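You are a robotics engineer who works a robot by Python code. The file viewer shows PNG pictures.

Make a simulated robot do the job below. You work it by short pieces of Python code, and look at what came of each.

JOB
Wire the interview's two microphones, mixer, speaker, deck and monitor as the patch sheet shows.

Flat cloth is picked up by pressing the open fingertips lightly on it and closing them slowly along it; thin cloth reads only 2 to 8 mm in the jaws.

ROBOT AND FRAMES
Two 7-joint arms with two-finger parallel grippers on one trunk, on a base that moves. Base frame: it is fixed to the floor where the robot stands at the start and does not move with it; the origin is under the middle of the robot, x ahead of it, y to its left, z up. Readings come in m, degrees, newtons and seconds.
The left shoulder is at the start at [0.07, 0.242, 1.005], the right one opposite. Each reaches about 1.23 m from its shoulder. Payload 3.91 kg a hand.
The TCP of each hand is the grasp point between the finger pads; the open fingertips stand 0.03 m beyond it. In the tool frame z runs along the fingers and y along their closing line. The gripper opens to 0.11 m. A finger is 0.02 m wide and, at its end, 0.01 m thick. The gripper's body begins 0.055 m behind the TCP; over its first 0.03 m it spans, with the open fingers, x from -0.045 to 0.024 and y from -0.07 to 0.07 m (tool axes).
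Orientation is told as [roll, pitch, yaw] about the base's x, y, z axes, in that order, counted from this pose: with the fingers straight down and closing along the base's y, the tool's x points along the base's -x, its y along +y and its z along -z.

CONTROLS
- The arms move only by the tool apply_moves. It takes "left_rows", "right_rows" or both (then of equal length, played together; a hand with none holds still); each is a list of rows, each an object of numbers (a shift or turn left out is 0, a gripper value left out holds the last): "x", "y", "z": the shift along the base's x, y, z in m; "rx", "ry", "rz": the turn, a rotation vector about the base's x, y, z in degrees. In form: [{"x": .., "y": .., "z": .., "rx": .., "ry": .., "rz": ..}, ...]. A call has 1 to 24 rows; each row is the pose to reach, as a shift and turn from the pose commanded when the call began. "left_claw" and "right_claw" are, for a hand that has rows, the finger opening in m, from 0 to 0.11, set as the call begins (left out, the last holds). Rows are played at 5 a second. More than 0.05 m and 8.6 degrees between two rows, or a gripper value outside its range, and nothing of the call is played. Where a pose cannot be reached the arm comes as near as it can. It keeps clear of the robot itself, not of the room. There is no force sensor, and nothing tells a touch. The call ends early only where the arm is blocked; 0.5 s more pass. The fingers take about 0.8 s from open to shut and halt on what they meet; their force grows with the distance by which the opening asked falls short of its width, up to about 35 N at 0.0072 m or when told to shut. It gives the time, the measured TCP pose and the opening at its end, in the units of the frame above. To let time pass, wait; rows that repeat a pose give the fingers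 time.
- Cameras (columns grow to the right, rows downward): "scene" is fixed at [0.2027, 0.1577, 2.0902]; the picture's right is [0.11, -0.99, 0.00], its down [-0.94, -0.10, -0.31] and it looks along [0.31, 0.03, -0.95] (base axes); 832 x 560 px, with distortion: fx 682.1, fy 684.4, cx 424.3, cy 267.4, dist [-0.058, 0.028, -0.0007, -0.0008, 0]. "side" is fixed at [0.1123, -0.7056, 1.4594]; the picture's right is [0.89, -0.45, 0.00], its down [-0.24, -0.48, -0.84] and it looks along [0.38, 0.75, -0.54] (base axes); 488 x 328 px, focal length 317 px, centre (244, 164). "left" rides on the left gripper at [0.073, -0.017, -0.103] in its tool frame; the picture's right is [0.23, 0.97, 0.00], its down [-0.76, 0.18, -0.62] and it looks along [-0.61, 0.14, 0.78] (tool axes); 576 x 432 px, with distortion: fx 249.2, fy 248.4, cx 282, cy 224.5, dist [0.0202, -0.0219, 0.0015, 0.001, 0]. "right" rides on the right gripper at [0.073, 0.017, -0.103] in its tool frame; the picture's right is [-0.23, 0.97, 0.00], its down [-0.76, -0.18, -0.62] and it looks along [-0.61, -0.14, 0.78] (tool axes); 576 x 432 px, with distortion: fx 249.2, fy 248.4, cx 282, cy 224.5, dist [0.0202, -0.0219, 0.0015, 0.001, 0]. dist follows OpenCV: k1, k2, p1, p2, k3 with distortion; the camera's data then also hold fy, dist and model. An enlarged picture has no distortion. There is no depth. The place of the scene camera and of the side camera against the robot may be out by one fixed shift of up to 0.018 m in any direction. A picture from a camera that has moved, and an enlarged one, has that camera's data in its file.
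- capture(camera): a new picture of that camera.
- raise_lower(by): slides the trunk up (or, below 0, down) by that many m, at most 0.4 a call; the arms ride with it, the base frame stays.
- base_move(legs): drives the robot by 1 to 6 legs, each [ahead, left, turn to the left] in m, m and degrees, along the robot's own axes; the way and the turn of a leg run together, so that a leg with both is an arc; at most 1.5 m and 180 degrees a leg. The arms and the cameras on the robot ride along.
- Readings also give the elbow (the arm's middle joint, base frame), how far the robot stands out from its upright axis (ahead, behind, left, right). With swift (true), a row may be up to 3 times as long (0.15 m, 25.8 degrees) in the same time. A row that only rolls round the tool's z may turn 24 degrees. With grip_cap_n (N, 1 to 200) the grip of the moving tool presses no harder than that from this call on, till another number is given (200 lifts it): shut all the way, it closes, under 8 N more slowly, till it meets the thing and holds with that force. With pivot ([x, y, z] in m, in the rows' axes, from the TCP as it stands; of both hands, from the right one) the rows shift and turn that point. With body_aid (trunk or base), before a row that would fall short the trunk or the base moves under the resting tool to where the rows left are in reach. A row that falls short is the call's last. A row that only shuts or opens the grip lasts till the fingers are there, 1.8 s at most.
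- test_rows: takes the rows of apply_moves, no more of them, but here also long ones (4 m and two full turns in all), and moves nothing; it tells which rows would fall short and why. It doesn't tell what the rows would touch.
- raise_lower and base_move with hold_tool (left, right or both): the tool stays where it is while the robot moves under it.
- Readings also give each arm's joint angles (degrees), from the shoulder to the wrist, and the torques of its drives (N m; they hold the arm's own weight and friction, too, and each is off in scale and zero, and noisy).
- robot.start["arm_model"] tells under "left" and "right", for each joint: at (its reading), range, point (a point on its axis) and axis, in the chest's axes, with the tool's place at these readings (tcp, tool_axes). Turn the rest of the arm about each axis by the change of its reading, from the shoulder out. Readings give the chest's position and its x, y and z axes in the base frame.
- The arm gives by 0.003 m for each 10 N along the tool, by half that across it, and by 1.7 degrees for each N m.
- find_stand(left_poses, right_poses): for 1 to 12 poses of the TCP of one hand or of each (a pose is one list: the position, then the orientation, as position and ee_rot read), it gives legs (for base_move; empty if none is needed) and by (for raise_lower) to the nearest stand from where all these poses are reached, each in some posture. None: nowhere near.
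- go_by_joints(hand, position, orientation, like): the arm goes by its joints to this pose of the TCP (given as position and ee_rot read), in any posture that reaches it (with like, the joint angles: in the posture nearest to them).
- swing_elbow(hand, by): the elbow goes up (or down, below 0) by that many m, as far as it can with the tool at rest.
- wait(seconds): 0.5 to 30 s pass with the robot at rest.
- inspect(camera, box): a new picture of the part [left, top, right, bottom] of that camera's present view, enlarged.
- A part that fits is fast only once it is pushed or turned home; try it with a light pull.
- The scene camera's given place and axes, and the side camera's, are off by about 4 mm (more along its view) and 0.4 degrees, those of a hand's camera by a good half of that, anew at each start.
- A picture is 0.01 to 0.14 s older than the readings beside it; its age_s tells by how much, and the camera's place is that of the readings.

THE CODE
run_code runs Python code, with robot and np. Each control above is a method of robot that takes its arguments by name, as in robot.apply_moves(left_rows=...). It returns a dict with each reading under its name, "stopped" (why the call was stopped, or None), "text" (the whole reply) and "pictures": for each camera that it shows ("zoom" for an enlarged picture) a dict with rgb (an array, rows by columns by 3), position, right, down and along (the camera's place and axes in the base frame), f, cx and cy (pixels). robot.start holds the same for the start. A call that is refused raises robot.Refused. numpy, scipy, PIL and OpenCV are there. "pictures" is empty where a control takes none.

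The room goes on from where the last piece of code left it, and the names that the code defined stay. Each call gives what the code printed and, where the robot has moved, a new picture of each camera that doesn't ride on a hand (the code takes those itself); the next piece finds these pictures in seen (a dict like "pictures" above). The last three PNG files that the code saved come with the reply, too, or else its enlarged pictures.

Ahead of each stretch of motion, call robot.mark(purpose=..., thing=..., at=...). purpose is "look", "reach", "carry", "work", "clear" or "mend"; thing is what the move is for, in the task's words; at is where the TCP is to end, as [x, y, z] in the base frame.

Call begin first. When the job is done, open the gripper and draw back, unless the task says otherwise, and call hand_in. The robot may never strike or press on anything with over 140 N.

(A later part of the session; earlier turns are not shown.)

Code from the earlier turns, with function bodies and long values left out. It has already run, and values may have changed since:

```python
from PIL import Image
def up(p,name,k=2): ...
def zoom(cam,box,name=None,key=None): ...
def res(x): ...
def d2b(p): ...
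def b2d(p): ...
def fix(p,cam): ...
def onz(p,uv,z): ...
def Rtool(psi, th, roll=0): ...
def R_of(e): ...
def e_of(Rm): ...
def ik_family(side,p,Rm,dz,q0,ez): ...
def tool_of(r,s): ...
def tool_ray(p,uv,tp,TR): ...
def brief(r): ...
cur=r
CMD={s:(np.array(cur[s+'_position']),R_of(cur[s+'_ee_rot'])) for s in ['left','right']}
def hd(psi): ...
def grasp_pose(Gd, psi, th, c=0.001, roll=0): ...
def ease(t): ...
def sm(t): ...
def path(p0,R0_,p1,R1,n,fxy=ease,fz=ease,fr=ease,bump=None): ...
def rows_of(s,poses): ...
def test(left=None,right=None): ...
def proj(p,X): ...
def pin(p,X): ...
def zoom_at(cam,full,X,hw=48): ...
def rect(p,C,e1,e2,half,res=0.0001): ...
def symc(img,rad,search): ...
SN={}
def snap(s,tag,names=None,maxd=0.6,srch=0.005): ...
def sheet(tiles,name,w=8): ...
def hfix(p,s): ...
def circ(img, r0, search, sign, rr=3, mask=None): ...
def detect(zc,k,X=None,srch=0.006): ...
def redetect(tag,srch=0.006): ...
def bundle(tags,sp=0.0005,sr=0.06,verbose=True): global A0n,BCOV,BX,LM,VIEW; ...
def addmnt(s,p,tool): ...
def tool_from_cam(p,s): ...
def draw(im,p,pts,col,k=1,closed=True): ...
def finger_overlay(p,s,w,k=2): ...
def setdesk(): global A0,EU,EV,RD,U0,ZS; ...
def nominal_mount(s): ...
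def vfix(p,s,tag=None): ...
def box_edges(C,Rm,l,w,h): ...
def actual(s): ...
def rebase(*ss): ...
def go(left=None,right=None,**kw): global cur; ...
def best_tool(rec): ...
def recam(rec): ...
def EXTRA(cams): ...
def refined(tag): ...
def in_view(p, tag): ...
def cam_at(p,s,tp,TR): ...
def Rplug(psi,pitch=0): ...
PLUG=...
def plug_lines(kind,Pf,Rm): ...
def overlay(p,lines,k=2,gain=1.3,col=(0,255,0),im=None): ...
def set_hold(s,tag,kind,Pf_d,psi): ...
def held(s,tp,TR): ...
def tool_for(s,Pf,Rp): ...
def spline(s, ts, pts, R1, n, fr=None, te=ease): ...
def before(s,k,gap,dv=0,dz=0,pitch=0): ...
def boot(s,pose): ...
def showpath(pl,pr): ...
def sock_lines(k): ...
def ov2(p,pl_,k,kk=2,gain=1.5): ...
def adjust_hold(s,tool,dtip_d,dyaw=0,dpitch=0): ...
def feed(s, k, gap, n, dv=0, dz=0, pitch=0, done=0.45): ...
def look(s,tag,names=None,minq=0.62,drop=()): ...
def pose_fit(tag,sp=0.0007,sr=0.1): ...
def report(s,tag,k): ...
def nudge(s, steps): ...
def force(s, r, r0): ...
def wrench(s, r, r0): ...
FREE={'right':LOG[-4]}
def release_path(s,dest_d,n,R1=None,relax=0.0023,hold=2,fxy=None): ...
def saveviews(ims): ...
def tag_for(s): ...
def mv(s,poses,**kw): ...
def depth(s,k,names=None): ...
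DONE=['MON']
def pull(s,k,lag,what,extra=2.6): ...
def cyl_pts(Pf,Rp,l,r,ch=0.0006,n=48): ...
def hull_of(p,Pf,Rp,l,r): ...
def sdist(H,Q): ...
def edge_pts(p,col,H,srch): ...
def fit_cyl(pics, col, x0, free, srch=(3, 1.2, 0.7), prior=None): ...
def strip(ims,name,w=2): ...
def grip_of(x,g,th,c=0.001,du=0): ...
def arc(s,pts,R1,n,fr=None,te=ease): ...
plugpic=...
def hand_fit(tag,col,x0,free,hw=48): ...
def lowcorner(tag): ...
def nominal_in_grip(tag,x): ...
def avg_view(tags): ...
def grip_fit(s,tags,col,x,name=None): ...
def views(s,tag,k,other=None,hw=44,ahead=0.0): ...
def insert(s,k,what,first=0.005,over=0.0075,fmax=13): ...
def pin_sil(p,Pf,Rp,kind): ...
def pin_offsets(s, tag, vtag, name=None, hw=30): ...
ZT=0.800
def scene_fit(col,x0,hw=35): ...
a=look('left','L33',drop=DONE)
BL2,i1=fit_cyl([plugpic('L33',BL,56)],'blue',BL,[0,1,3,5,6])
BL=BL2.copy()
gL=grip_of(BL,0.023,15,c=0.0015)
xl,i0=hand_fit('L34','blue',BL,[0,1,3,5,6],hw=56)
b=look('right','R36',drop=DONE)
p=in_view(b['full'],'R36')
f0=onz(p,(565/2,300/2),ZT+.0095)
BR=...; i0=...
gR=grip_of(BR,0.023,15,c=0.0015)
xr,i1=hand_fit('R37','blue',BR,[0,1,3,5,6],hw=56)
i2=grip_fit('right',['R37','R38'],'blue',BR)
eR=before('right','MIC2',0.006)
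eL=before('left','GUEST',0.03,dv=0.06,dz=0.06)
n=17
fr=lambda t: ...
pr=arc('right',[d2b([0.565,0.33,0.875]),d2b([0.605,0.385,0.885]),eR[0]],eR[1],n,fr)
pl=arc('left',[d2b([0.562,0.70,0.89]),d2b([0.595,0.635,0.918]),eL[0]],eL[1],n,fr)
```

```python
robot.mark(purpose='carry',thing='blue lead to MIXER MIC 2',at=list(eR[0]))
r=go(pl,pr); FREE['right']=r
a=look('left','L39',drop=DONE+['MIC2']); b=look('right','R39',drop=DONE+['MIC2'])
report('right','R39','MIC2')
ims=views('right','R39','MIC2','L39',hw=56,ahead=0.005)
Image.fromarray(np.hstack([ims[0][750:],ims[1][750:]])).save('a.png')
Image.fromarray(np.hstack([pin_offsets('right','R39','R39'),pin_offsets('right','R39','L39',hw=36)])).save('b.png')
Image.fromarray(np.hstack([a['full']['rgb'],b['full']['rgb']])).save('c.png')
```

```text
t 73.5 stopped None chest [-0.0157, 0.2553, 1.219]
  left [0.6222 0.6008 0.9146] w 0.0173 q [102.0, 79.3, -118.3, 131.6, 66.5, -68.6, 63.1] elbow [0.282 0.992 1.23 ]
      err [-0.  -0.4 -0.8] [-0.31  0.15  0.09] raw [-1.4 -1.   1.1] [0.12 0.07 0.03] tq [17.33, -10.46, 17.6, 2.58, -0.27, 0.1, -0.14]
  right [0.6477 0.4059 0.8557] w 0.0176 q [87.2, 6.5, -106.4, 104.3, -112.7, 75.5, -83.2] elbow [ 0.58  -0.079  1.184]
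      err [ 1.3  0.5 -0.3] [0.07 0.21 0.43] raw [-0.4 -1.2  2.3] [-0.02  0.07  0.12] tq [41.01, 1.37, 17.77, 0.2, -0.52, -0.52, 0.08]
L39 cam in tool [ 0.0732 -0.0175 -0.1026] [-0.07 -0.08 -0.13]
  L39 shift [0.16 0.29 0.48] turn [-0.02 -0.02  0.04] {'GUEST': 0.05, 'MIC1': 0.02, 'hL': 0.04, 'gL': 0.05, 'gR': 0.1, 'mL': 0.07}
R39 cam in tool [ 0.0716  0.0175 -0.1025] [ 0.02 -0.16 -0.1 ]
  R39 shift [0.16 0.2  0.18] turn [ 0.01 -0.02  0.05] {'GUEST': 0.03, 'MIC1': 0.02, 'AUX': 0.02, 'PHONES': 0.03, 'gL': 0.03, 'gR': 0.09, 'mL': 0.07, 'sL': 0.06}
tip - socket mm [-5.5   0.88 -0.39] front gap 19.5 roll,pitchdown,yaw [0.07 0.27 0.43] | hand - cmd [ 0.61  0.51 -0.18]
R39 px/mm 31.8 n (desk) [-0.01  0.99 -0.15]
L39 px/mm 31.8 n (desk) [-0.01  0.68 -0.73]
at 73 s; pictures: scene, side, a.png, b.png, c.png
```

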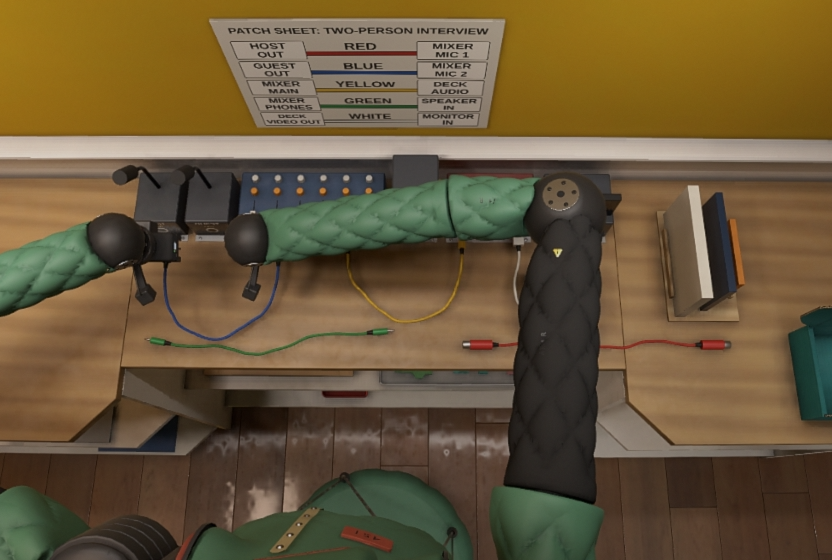

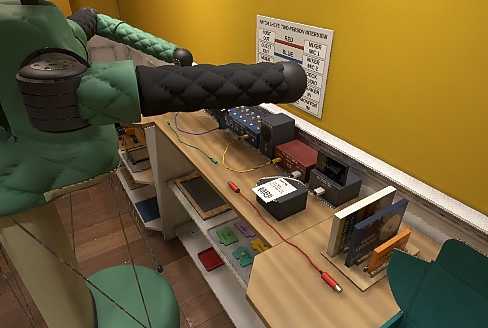

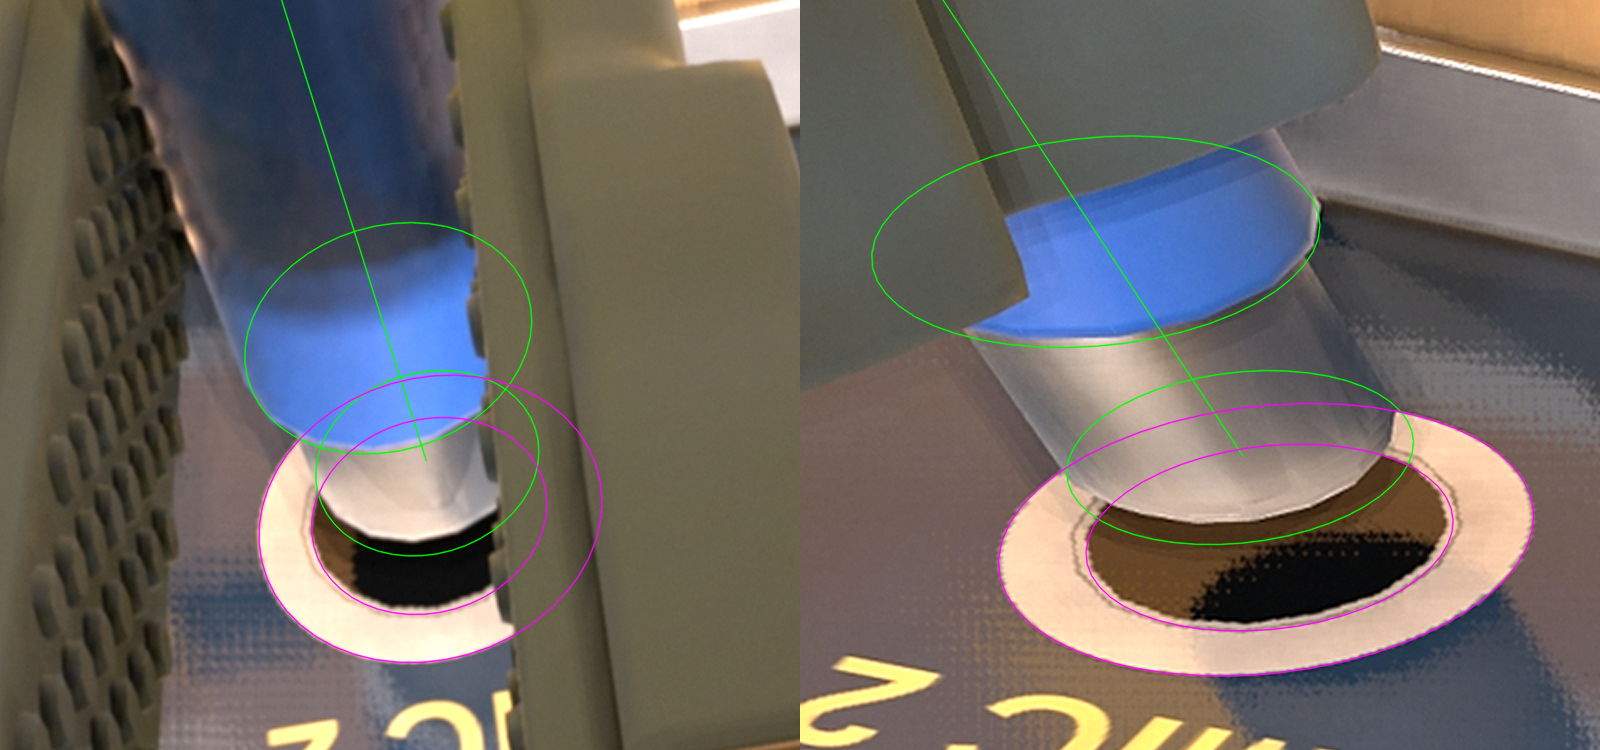

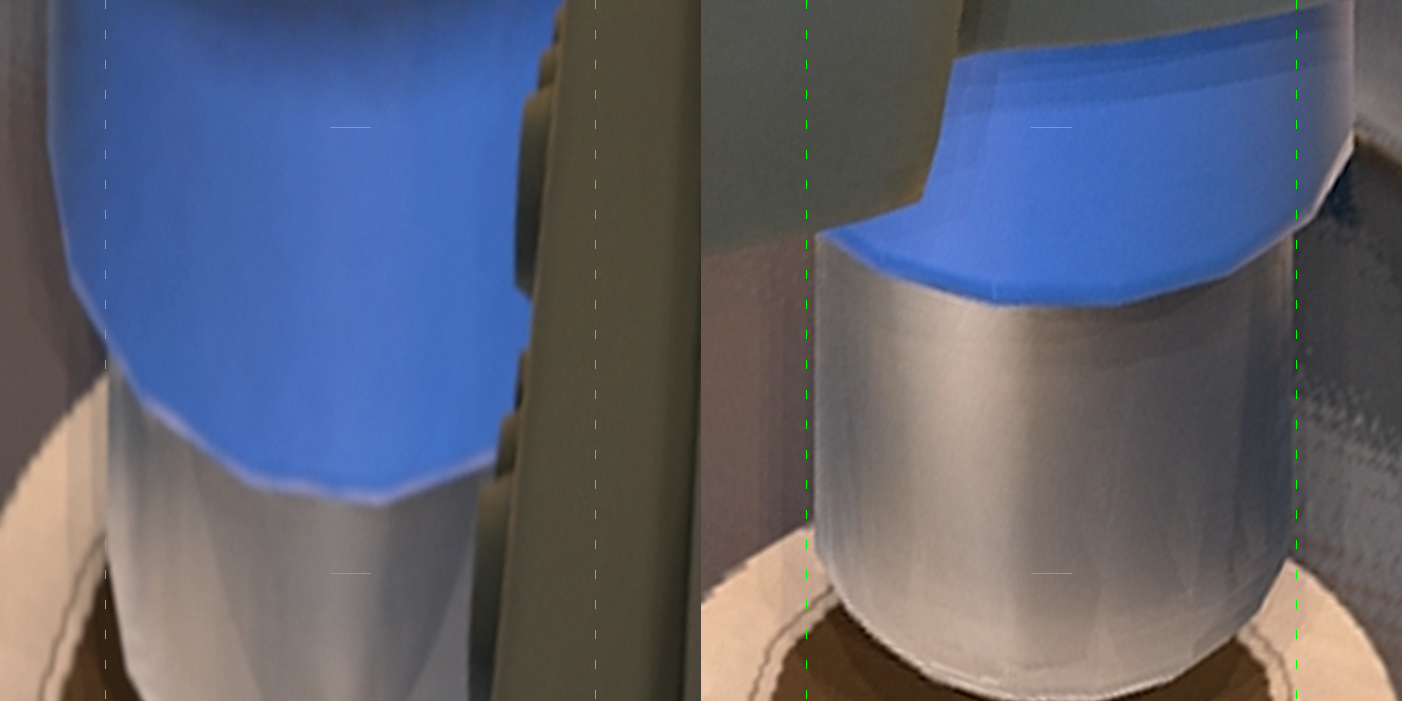

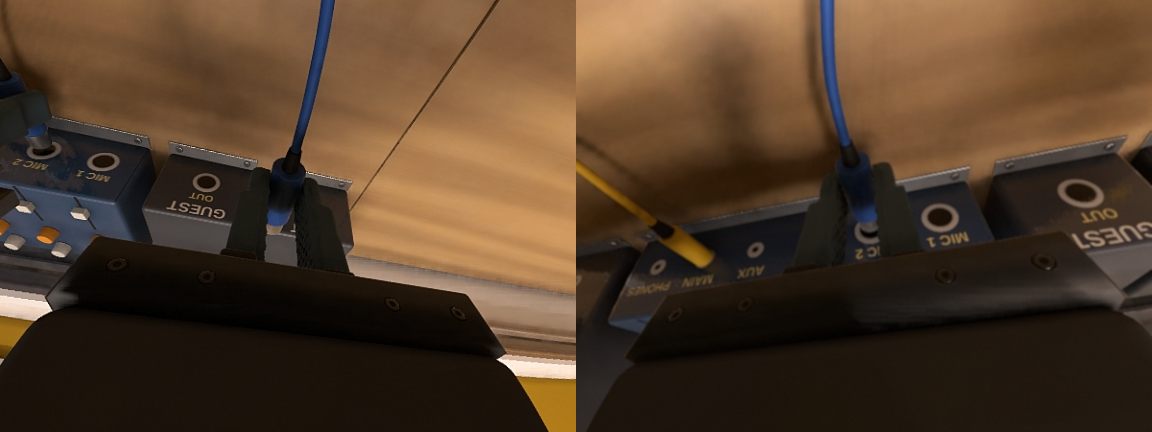

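```python
CMD['right']=refined('R39')
t,d,lag=insert('right','MIC2','blue plug into MIXER MIC 2',over=0.009)
look('left','L40',drop=DONE+['MIC2'])
saveviews(views('right',t,'MIC2','L40',hw=56))
```

```text
t 74.8 stopped None chest [-0.0154, 0.2541, 1.2191]
  left [0.6219 0.6008 0.9148] w 0.0173 q [101.9, 79.3, -118.3, 131.5, 66.6, -68.6, 63.2] elbow [0.283 0.993 1.23 ]
      err [-0.3 -0.4 -0.6] [-0.35  0.12  0.12] raw [-1.6 -0.9  1.3] [0.09 0.03 0.05] tq [16.46, -11.96, 17.1, 2.37, -0.18, 0.01, -0.2]
  right [0.6573 0.4061 0.8552] w 0.0176 q [87.2, 6.4, -106.4, 103.3, -112.8, 75.4, -83.5] elbow [ 0.579 -0.078  1.186]
      err [-0.1  0.7 -0.7] [-0.04 -0.1  -0.14] raw [-1.2 -0.5  1.6] [-0.06  0.03 -0.02] tq [41.92, 2.89, 18.2, -0.72, -0.85, -0.32, 0.08]
  force right [ 1.5 -0.8  0.8]
R105 cam in tool [ 0.0732  0.0176 -0.1021] [ 0.17 -0.17  0.04]
  R105 shift [-1.18 -0.49  0.4 ] turn [-0.01 -0.   -0.  ] {'GUEST': 0.05, 'MIC1': 0.01, 'AUX': 0.03, 'PHONES': 0.02, 'gL': 0.1, 'gR': 0.08, 'mL': 0.05}
tip - socket mm [ 3.63  0.01 -0.03] front gap 10.37 roll,pitchdown,yaw [-0.   -0.02 -0.1 ] | hand - cmd [-1.38  0.09 -0.05]
t 76.0 stopped None chest [-0.0193, 0.2528, 1.2198]
  left [0.6213 0.6001 0.9154] w 0.0173 q [101.9, 79.2, -118.3, 131.3, 66.7, -68.4, 63.0] elbow [0.282 0.995 1.231]
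      err [-0.9 -1.1  0. ] [-0.42  0.12  0.12] raw [-2.3 -1.7  1.9] [0.02 0.03 0.05] tq [16.76, -11.77, 17.1, 2.35, -0.15, 0.09, -0.19]
  right [0.6684 0.4053 0.8558] w 0.0176 q [87.1, 6.1, -106.2, 101.2, -111.3, 75.2, -85.6] elbow [ 0.579 -0.074  1.182]
      err [-7.  -0.1 -0.1] [-0.22  0.53 -0.17] raw [-8.2 -1.4  2.2] [-0.24  0.66 -0.04] tq [49.27, 7.47, 21.91, -13.92, -5.29, -1.4, -0.13]
  force right [23.6  5.7 -1.4]
R106 cam in tool [ 0.0729  0.0167 -0.1021] [-0.07 -0.24 -0.08]
  R106 shift [-0.74  0.38  0.27] turn [-0.03  0.    0.02] {'GUEST': 0.03, 'MIC1': 0.02, 'AUX': 0.02, 'PHONES': 0.01, 'gL': 0.07, 'gR': 0.07, 'mL': 0.02}
tip - socket mm [14.53  0.01 -0.13] front gap -0.53 roll,pitchdown,yaw [-0.31  0.65 -0.19] | hand - cmd [-8.18  0.29  0.36]
L40 cam in tool [ 0.0723 -0.0172 -0.103 ] [ 0.03 -0.01 -0.18]
  L40 shift [0.21 0.8  0.66] turn [-0.   -0.03  0.06] {'GUEST': 0.03, 'MIC1': 0.04, 'hL': 0.02, 'gL': 0.04, 'gR': 0.12, 'mL': 0.1}
at 76 s; pictures: scene, side, a.png, b.png
```

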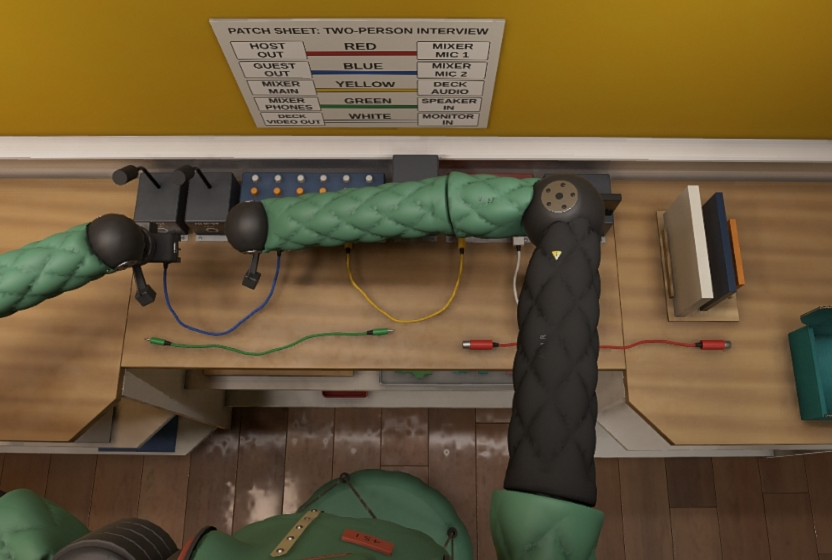

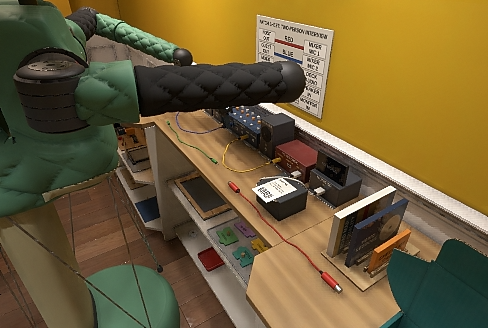

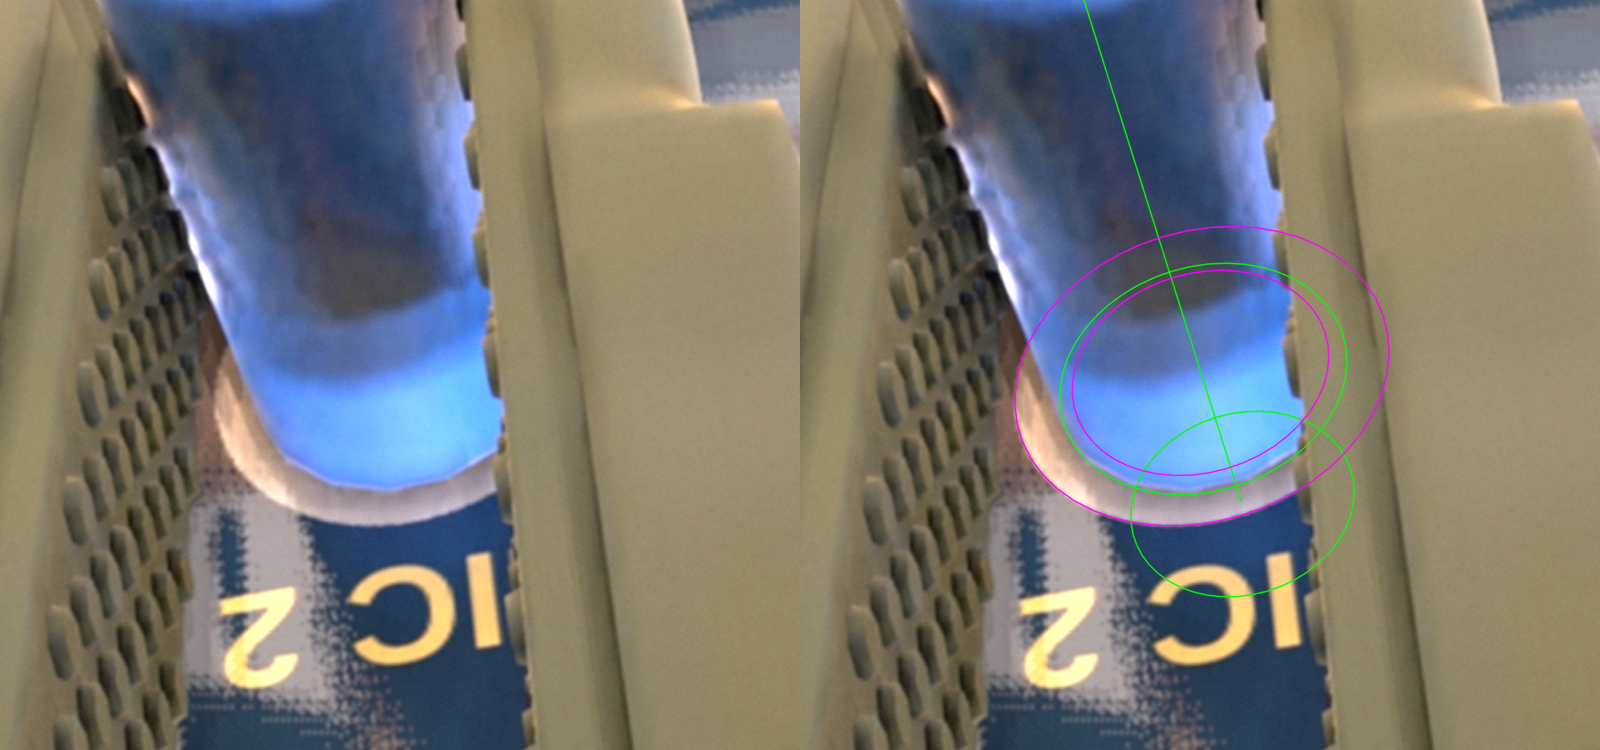

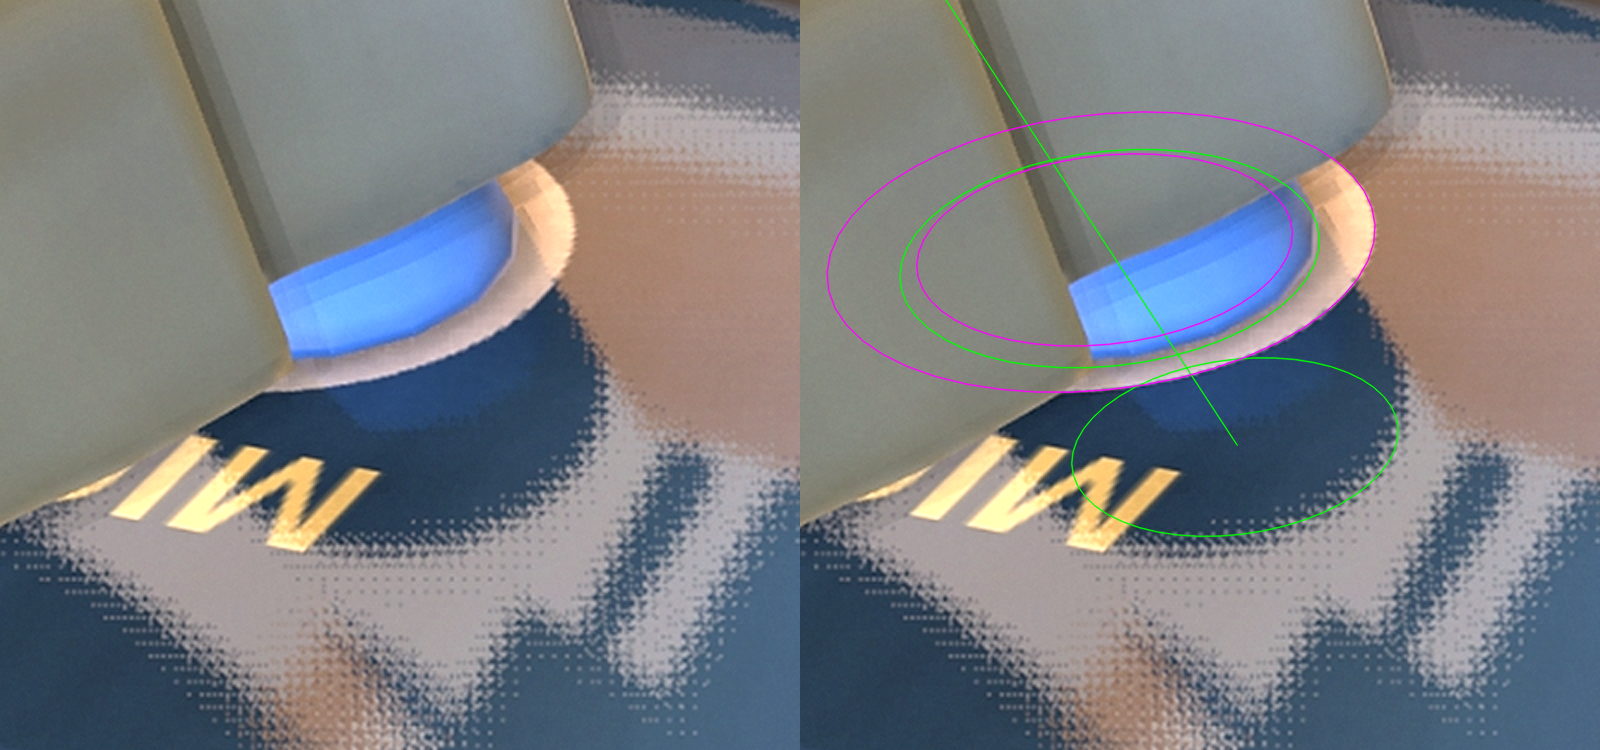

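```python
d0=d
t,d,lag=pull('right','MIC2',lag,'blue plug in MIXER MIC 2',extra=3.7)
if d>d0-0.0005:
    DONE.append('MIC2')
    CMD['left']=refined('L40'); n=10
    pr=release_path('right',[0.612,0.345,0.945],8,relax=lag[0]); pr+=[pr[-1]]*2
    eL=before('left','GUEST',0.006)
    pl=[CMD['left']]*3+path(*CMD['left'],*eL,n-3,fxy=sm,fz=sm)
    robot.mark(purpose='carry',thing='blue plug to GUEST OUT',at=list(eL[0]))
    r=go(pl,pr,right_claw=0.036); FREE['left']=r
    a=look('left','L41',drop=DONE+['GUEST']); b=look('right','R41',drop=DONE+['GUEST'])
    report('left','L41','GUEST')
    ims=views('left','L41','GUEST','R41',hw=56,ahead=0.005)
    Image.fromarray(np.hstack([ims[0][750:],ims[1][750:]])).save('a.png')
    Image.fromarray(np.hstack([pin_offsets('left','L41','L41'),pin_offsets('left','L41','R41',hw=36)])).save('b.png')
    Image.fromarray(np.hstack([a['full']['rgb'],b['full']['rgb']])).save('c.png')
```

```text
t 76.8 stopped None chest [-0.0143, 0.2547, 1.2192]
  left [0.6239 0.6017 0.9153] w 0.0173 q [101.9, 79.3, -118.3, 131.5, 66.6, -68.6, 63.1] elbow [0.283 0.994 1.228]
      err [ 1.7  0.5 -0.1] [-0.36  0.18  0.15] raw [ 0.4 -0.   1.8] [0.08 0.09 0.08] tq [17.33, -10.39, 17.3, 2.96, -0.3, -0.03, -0.08]
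  right [0.6674 0.4052 0.855 ] w 0.0176 q [87.3, 6.3, -106.4, 102.2, -112.8, 75.2, -84.2] elbow [ 0.582 -0.079  1.185]
      err [ 3.9 -0.2 -1. ] [-0.12 -0.35 -0.27] raw [ 2.8 -1.5  1.4] [-0.14 -0.22 -0.15] tq [39.23, -1.41, 16.93, 3.5, 0.88, -0.83, -0.04]
  force right [-6.8  0.7 -0.2]
R107 cam in tool [ 0.0728  0.0164 -0.1029] [ 0.03 -0.12 -0.05]
  R107 shift [-0.52  0.08  0.8 ] turn [ 0.04 -0.01 -0.01] {'GUEST': 0.03, 'MIC1': 0.03, 'AUX': 0.01, 'PHONES': 0.02, 'gL': 0.05, 'gR': 0.1, 'mL': 0.04}
tip - socket mm [14.45 -0.07 -0.02] front gap -0.46 roll,pitchdown,yaw [-0.1  -0.31 -0.3 ] | hand - cmd [ 3.21  0.2  -0.26]
t 79.2 stopped None chest [-0.0155, 0.2535, 1.2212]
  left [0.647  0.5418 0.8558] w 0.0173 q [96.0, 68.9, -119.8, 127.6, 60.8, -64.5, 72.6] elbow [0.373 0.951 1.224]
      err [0.8 0.7 0.4] [0.05 0.12 0.01] raw [-1.6 -0.2  3. ] [0.06 0.12 0.07] tq [21.4, -4.82, 17.19, 3.7, -0.17, 0.04, -0.17]
  right [0.613  0.3452 0.9453] w 0.0355 q [93.9, 13.5, -103.7, 115.7, -108.0, 78.8, -80.4] elbow [ 0.564 -0.143  1.246]
      err [1.  0.2 0.3] [ 0.05 -0.17 -0.23] raw [-0.1 -1.1  2.7] [ 0.03 -0.04 -0.11] tq [39.63, 2.34, 17.51, -1.06, -0.38, -0.36, -0.02]
L41 cam in tool [ 0.0728 -0.0157 -0.1036] [-0.03 -0.11 -0.05]
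  L41 shift [ 0.2   0.52 -0.15] turn [-0.02  0.01  0.08] {'HOST': 0.02, 'MIC1': 0.04, 'hR': 0.13, 'gR': 0.09, 'mL': 0.05}
R41 cam in tool [ 0.072   0.0171 -0.103 ] [ 0.05 -0.04 -0.04]
  R41 shift [-0.58  0.19  0.13] turn [-0.02  0.    0.  ] {'MIC1': 0.04, 'LINE': 0.06, 'AUX': 0.04, 'PHONES': 0.06, 'SPK': 0.08, 'gR': 0.06, 'mL': 0.08, 'mR': 0.1, 'sL': 0.07, 'dL': 0.07}
tip - socket mm [-5.18  0.59 -0.28] front gap 19.18 roll,pitchdown,yaw [-0.02  0.17  0.09] | hand - cmd [ 0.89  0.53 -0.14]
L41 px/mm 31.8 n (desk) [-0.    0.99  0.17]
R41 px/mm 31.8 n (desk) [0.   0.73 0.68]
at 79 s; pictures: scene, side, a.png, b.png, c.png
```

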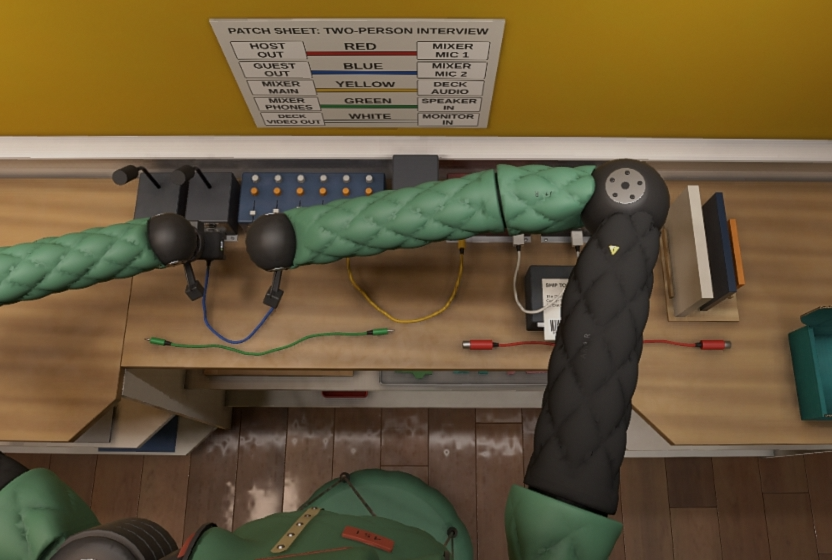

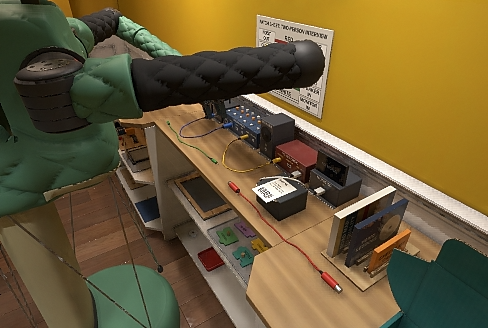

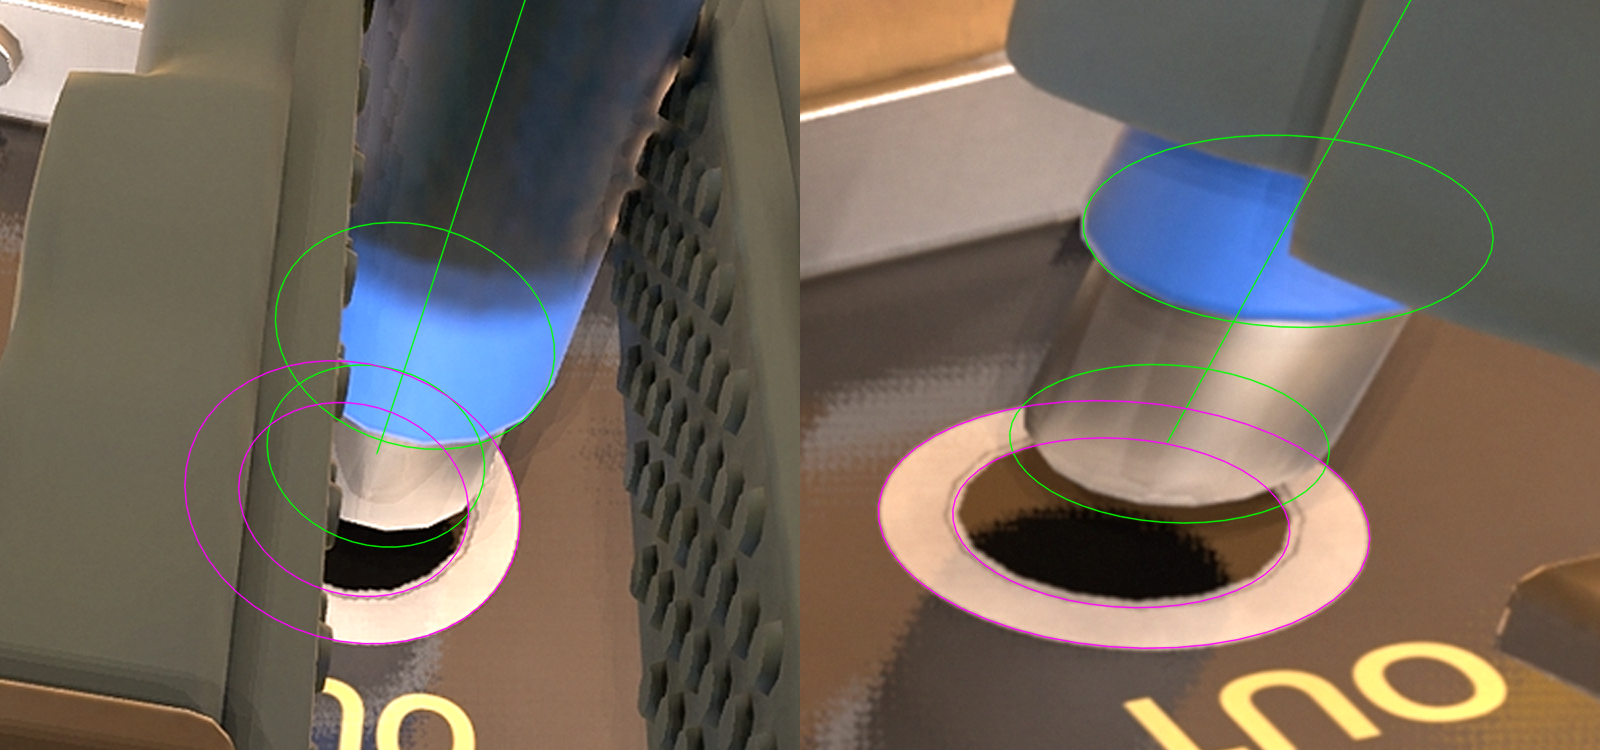

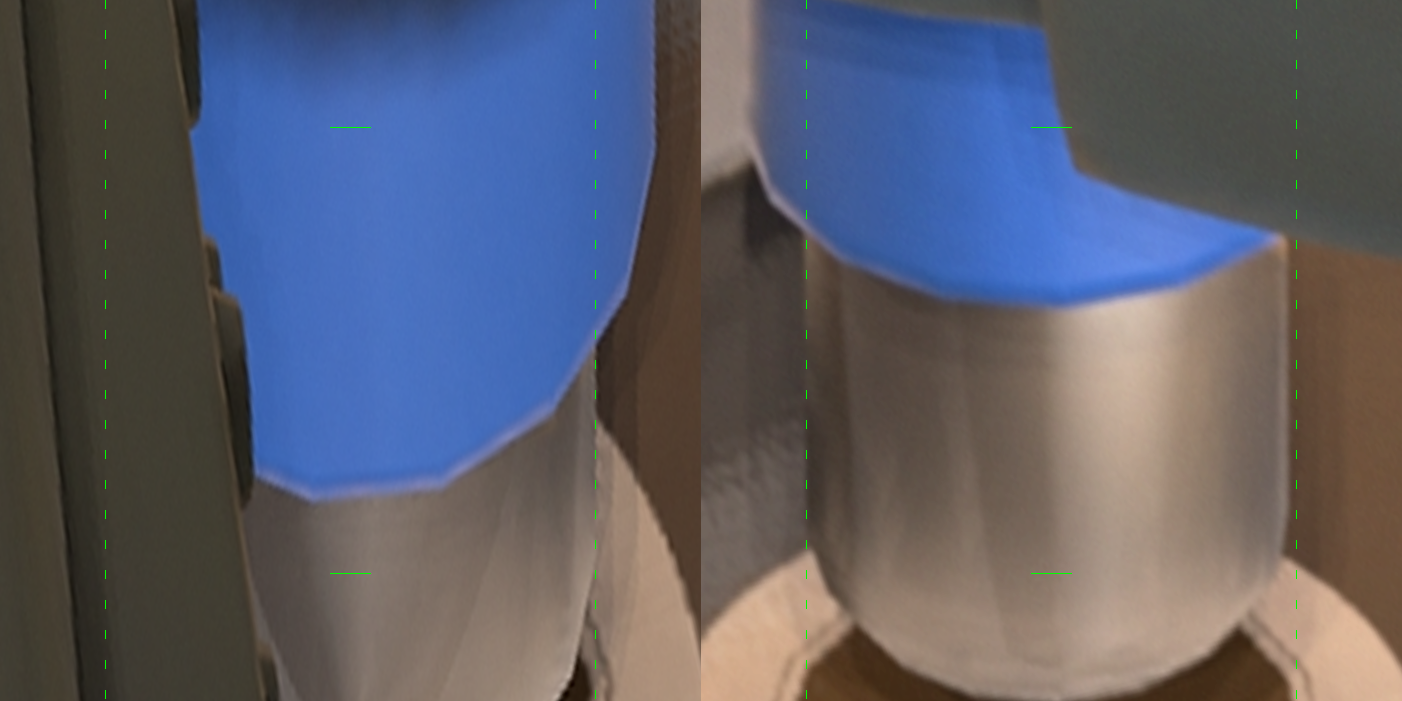

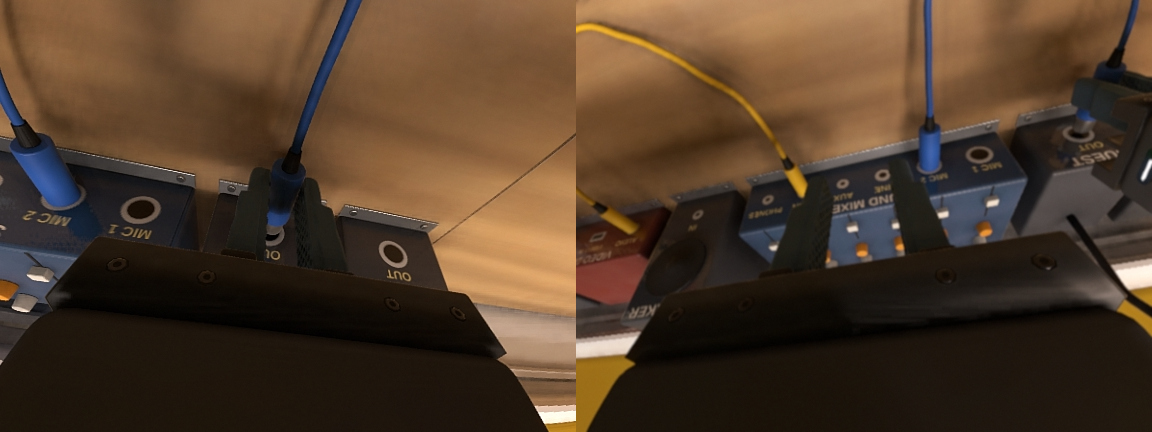

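```python
CMD['left']=refined('L41')
t,d,lag=insert('left','GUEST','blue plug into GUEST OUT',over=0.009)
look('right','R42',drop=DONE+['GUEST'])
ims=views('left',t,'GUEST','R42',hw=56); Image.fromarray(np.hstack([ims[0][:750],ims[1][:750]])).save('a.png')
d0=d
if d>0.0138:
    t,d,lag=pull('left','GUEST',lag,'blue plug in GUEST OUT',extra=3.7)
tL=t
# outline of the left gripper, for the clearance to the speaker
def body_lines(tp,TR):
    Ls=box_edges(tp+TR@np.array([0,0,-0.0875]),TR,0.048,0.104,0.065)+box_edges(tp+TR@np.array([-0.0345,0,-0.0875]),TR,0.021,0.05,0.065); return Ls
z=in_view(zoom('right',[416,40,576,260]),'R42')
Image.fromarray(np.hstack([overlay(z,[],1,2.5),overlay(z,body_lines(*refined(tL)),1,2.5)])).resize((1728,652)).save('b.png')
z=fix(zoom('scene',[150,205,250,272]),'scene')
Image.fromarray(np.hstack([overlay(z,[],1,2.5),overlay(z,body_lines(*refined(tL)),1,2.5)])).save('c.png')
```

```text
t 80.5 stopped None chest [-0.0158, 0.2536, 1.2209]
  left [0.6564 0.5403 0.8568] w 0.0173 q [95.9, 68.2, -119.3, 126.5, 61.5, -64.4, 72.1] elbow [0.378 0.95  1.228]
      err [-0.8 -0.9  1.4] [0.02 0.23 0.07] raw [-2.3 -1.2  3.8] [0.01 0.4  0.22] tq [22.06, -6.6, 17.36, 1.32, -0.58, 0.29, -0.24]
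  right [0.6131 0.3456 0.9453] w 0.0355 q [93.9, 13.5, -103.7, 115.6, -107.9, 78.8, -80.4] elbow [ 0.564 -0.144  1.246]
      err [1.1 0.6 0.3] [ 0.03 -0.16 -0.23] raw [-0.  -0.7  2.7] [ 0.01 -0.03 -0.1 ] tq [39.43, 3.18, 17.56, -1.17, -0.43, -0.46, 0.02]
  force left [ 3.2 -0.5 -2.3]
L108 cam in tool [ 0.0726 -0.0178 -0.1045] [ 0.09  0.   -0.12]
  L108 shift [-0.36  0.13 -0.11] turn [-0.03  0.02  0.06] {'HOST': 0.02, 'MIC1': 0.04, 'hR': 0.1, 'gR': 0.11, 'mL': 0.07}
tip - socket mm [ 3.73 -0.26  0.38] front gap 10.27 roll,pitchdown,yaw [0.   0.24 0.11] | hand - cmd [-1.16 -0.35  0.56]
t 82.0 stopped None chest [-0.0178, 0.2531, 1.2216]
  left [0.6673 0.5411 0.8575] w 0.0173 q [95.6, 67.3, -118.8, 124.7, 63.1, -64.2, 70.5] elbow [0.385 0.944 1.229]
      err [-8.  -0.1  2.1] [ 0.15  0.71 -0.3 ] raw [-9.5 -0.4  4.5] [ 0.14  0.87 -0.15] tq [28.64, -10.68, 25.84, -9.71, -4.29, 1.61, -0.24]
  right [0.6115 0.3469 0.9444] w 0.0355 q [93.8, 13.5, -103.7, 115.5, -107.9, 78.7, -80.6] elbow [ 0.563 -0.145  1.247]
      err [-0.5  1.9 -0.6] [ 0.07 -0.29 -0.29] raw [-1.6  0.7  1.8] [ 0.05 -0.16 -0.16] tq [39.65, 2.52, 17.48, -1.32, -0.44, -0.47, 0.04]
  force left [24.  -0.  -2.3]
L109 cam in tool [ 0.0725 -0.0155 -0.1057] [ 0.06 -0.02 -0.11]
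  L109 shift [-0.7   0.57  0.09] turn [-0.02  0.02  0.12] {'HOST': 0.03, 'MIC1': 0.03, 'hR': 0.1, 'gR': 0.11, 'mL': 0.04}
tip - socket mm [14.14 -0.26  0.18] front gap -0.14 roll,pitchdown,yaw [ 0.13  0.73 -0.2 ] | hand - cmd [-8.66 -0.17  0.74]
R42 cam in tool [ 0.0727  0.0187 -0.1016] [-0.05 -0.16  0.02]
  R42 shift [-0.16 -0.29  0.71] turn [-0.   -0.03  0.05] {'MIC1': 0.04, 'LINE': 0.04, 'AUX': 0.02, 'PHONES': 0.05, 'SPK': 0.08, 'VIN': 0.04, 'hR': 0.04, 'gR': 0.09, 'mL': 0.04, 'mR': 0.09, 'sL': 0.01}
t 83.0 stopped None chest [-0.013, 0.2529, 1.2207]
  left [0.6666 0.5413 0.8549] w 0.0173 q [95.3, 68.0, -118.5, 125.7, 61.0, -64.3, 71.7] elbow [0.379 0.947 1.227]
      err [ 3.7  0.1 -0.4] [ 0.2  -0.51 -0.25] raw [ 2.2 -0.2  1.9] [ 0.19 -0.35 -0.1 ] tq [20.51, -5.16, 15.13, 8.62, 1.2, -0.27, -0.17]
  right [0.6133 0.3457 0.9447] w 0.0355 q [93.9, 13.5, -103.7, 115.8, -108.0, 78.8, -80.4] elbow [ 0.566 -0.147  1.248]
      err [ 1.3  0.7 -0.3] [-0.04 -0.07 -0.23] raw [ 0.2 -0.5  2.1] [-0.06  0.06 -0.1 ] tq [39.99, 3.3, 18.0, -0.89, -0.55, -0.29, 0.09]
  force left [-8.3 -0.9  2.8]
L110 cam in tool [ 0.0732 -0.0164 -0.1034] [ 0.02 -0.14 -0.05]
  L110 shift [-0.65  0.09  0.64] turn [-0.01  0.01  0.06] {'HOST': 0.04, 'MIC1': 0.04, 'hR': 0.11, 'gR': 0.16, 'mL': 0.08}
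tip - socket mm [14.01 -0.18  0.25] front gap -0.01 roll,pitchdown,yaw [ 0.17 -0.45 -0.18] | hand - cmd [ 3.09 -0.1  -0.09]
at 83 s; pictures: scene, side, a.png, b.png, c.png
```

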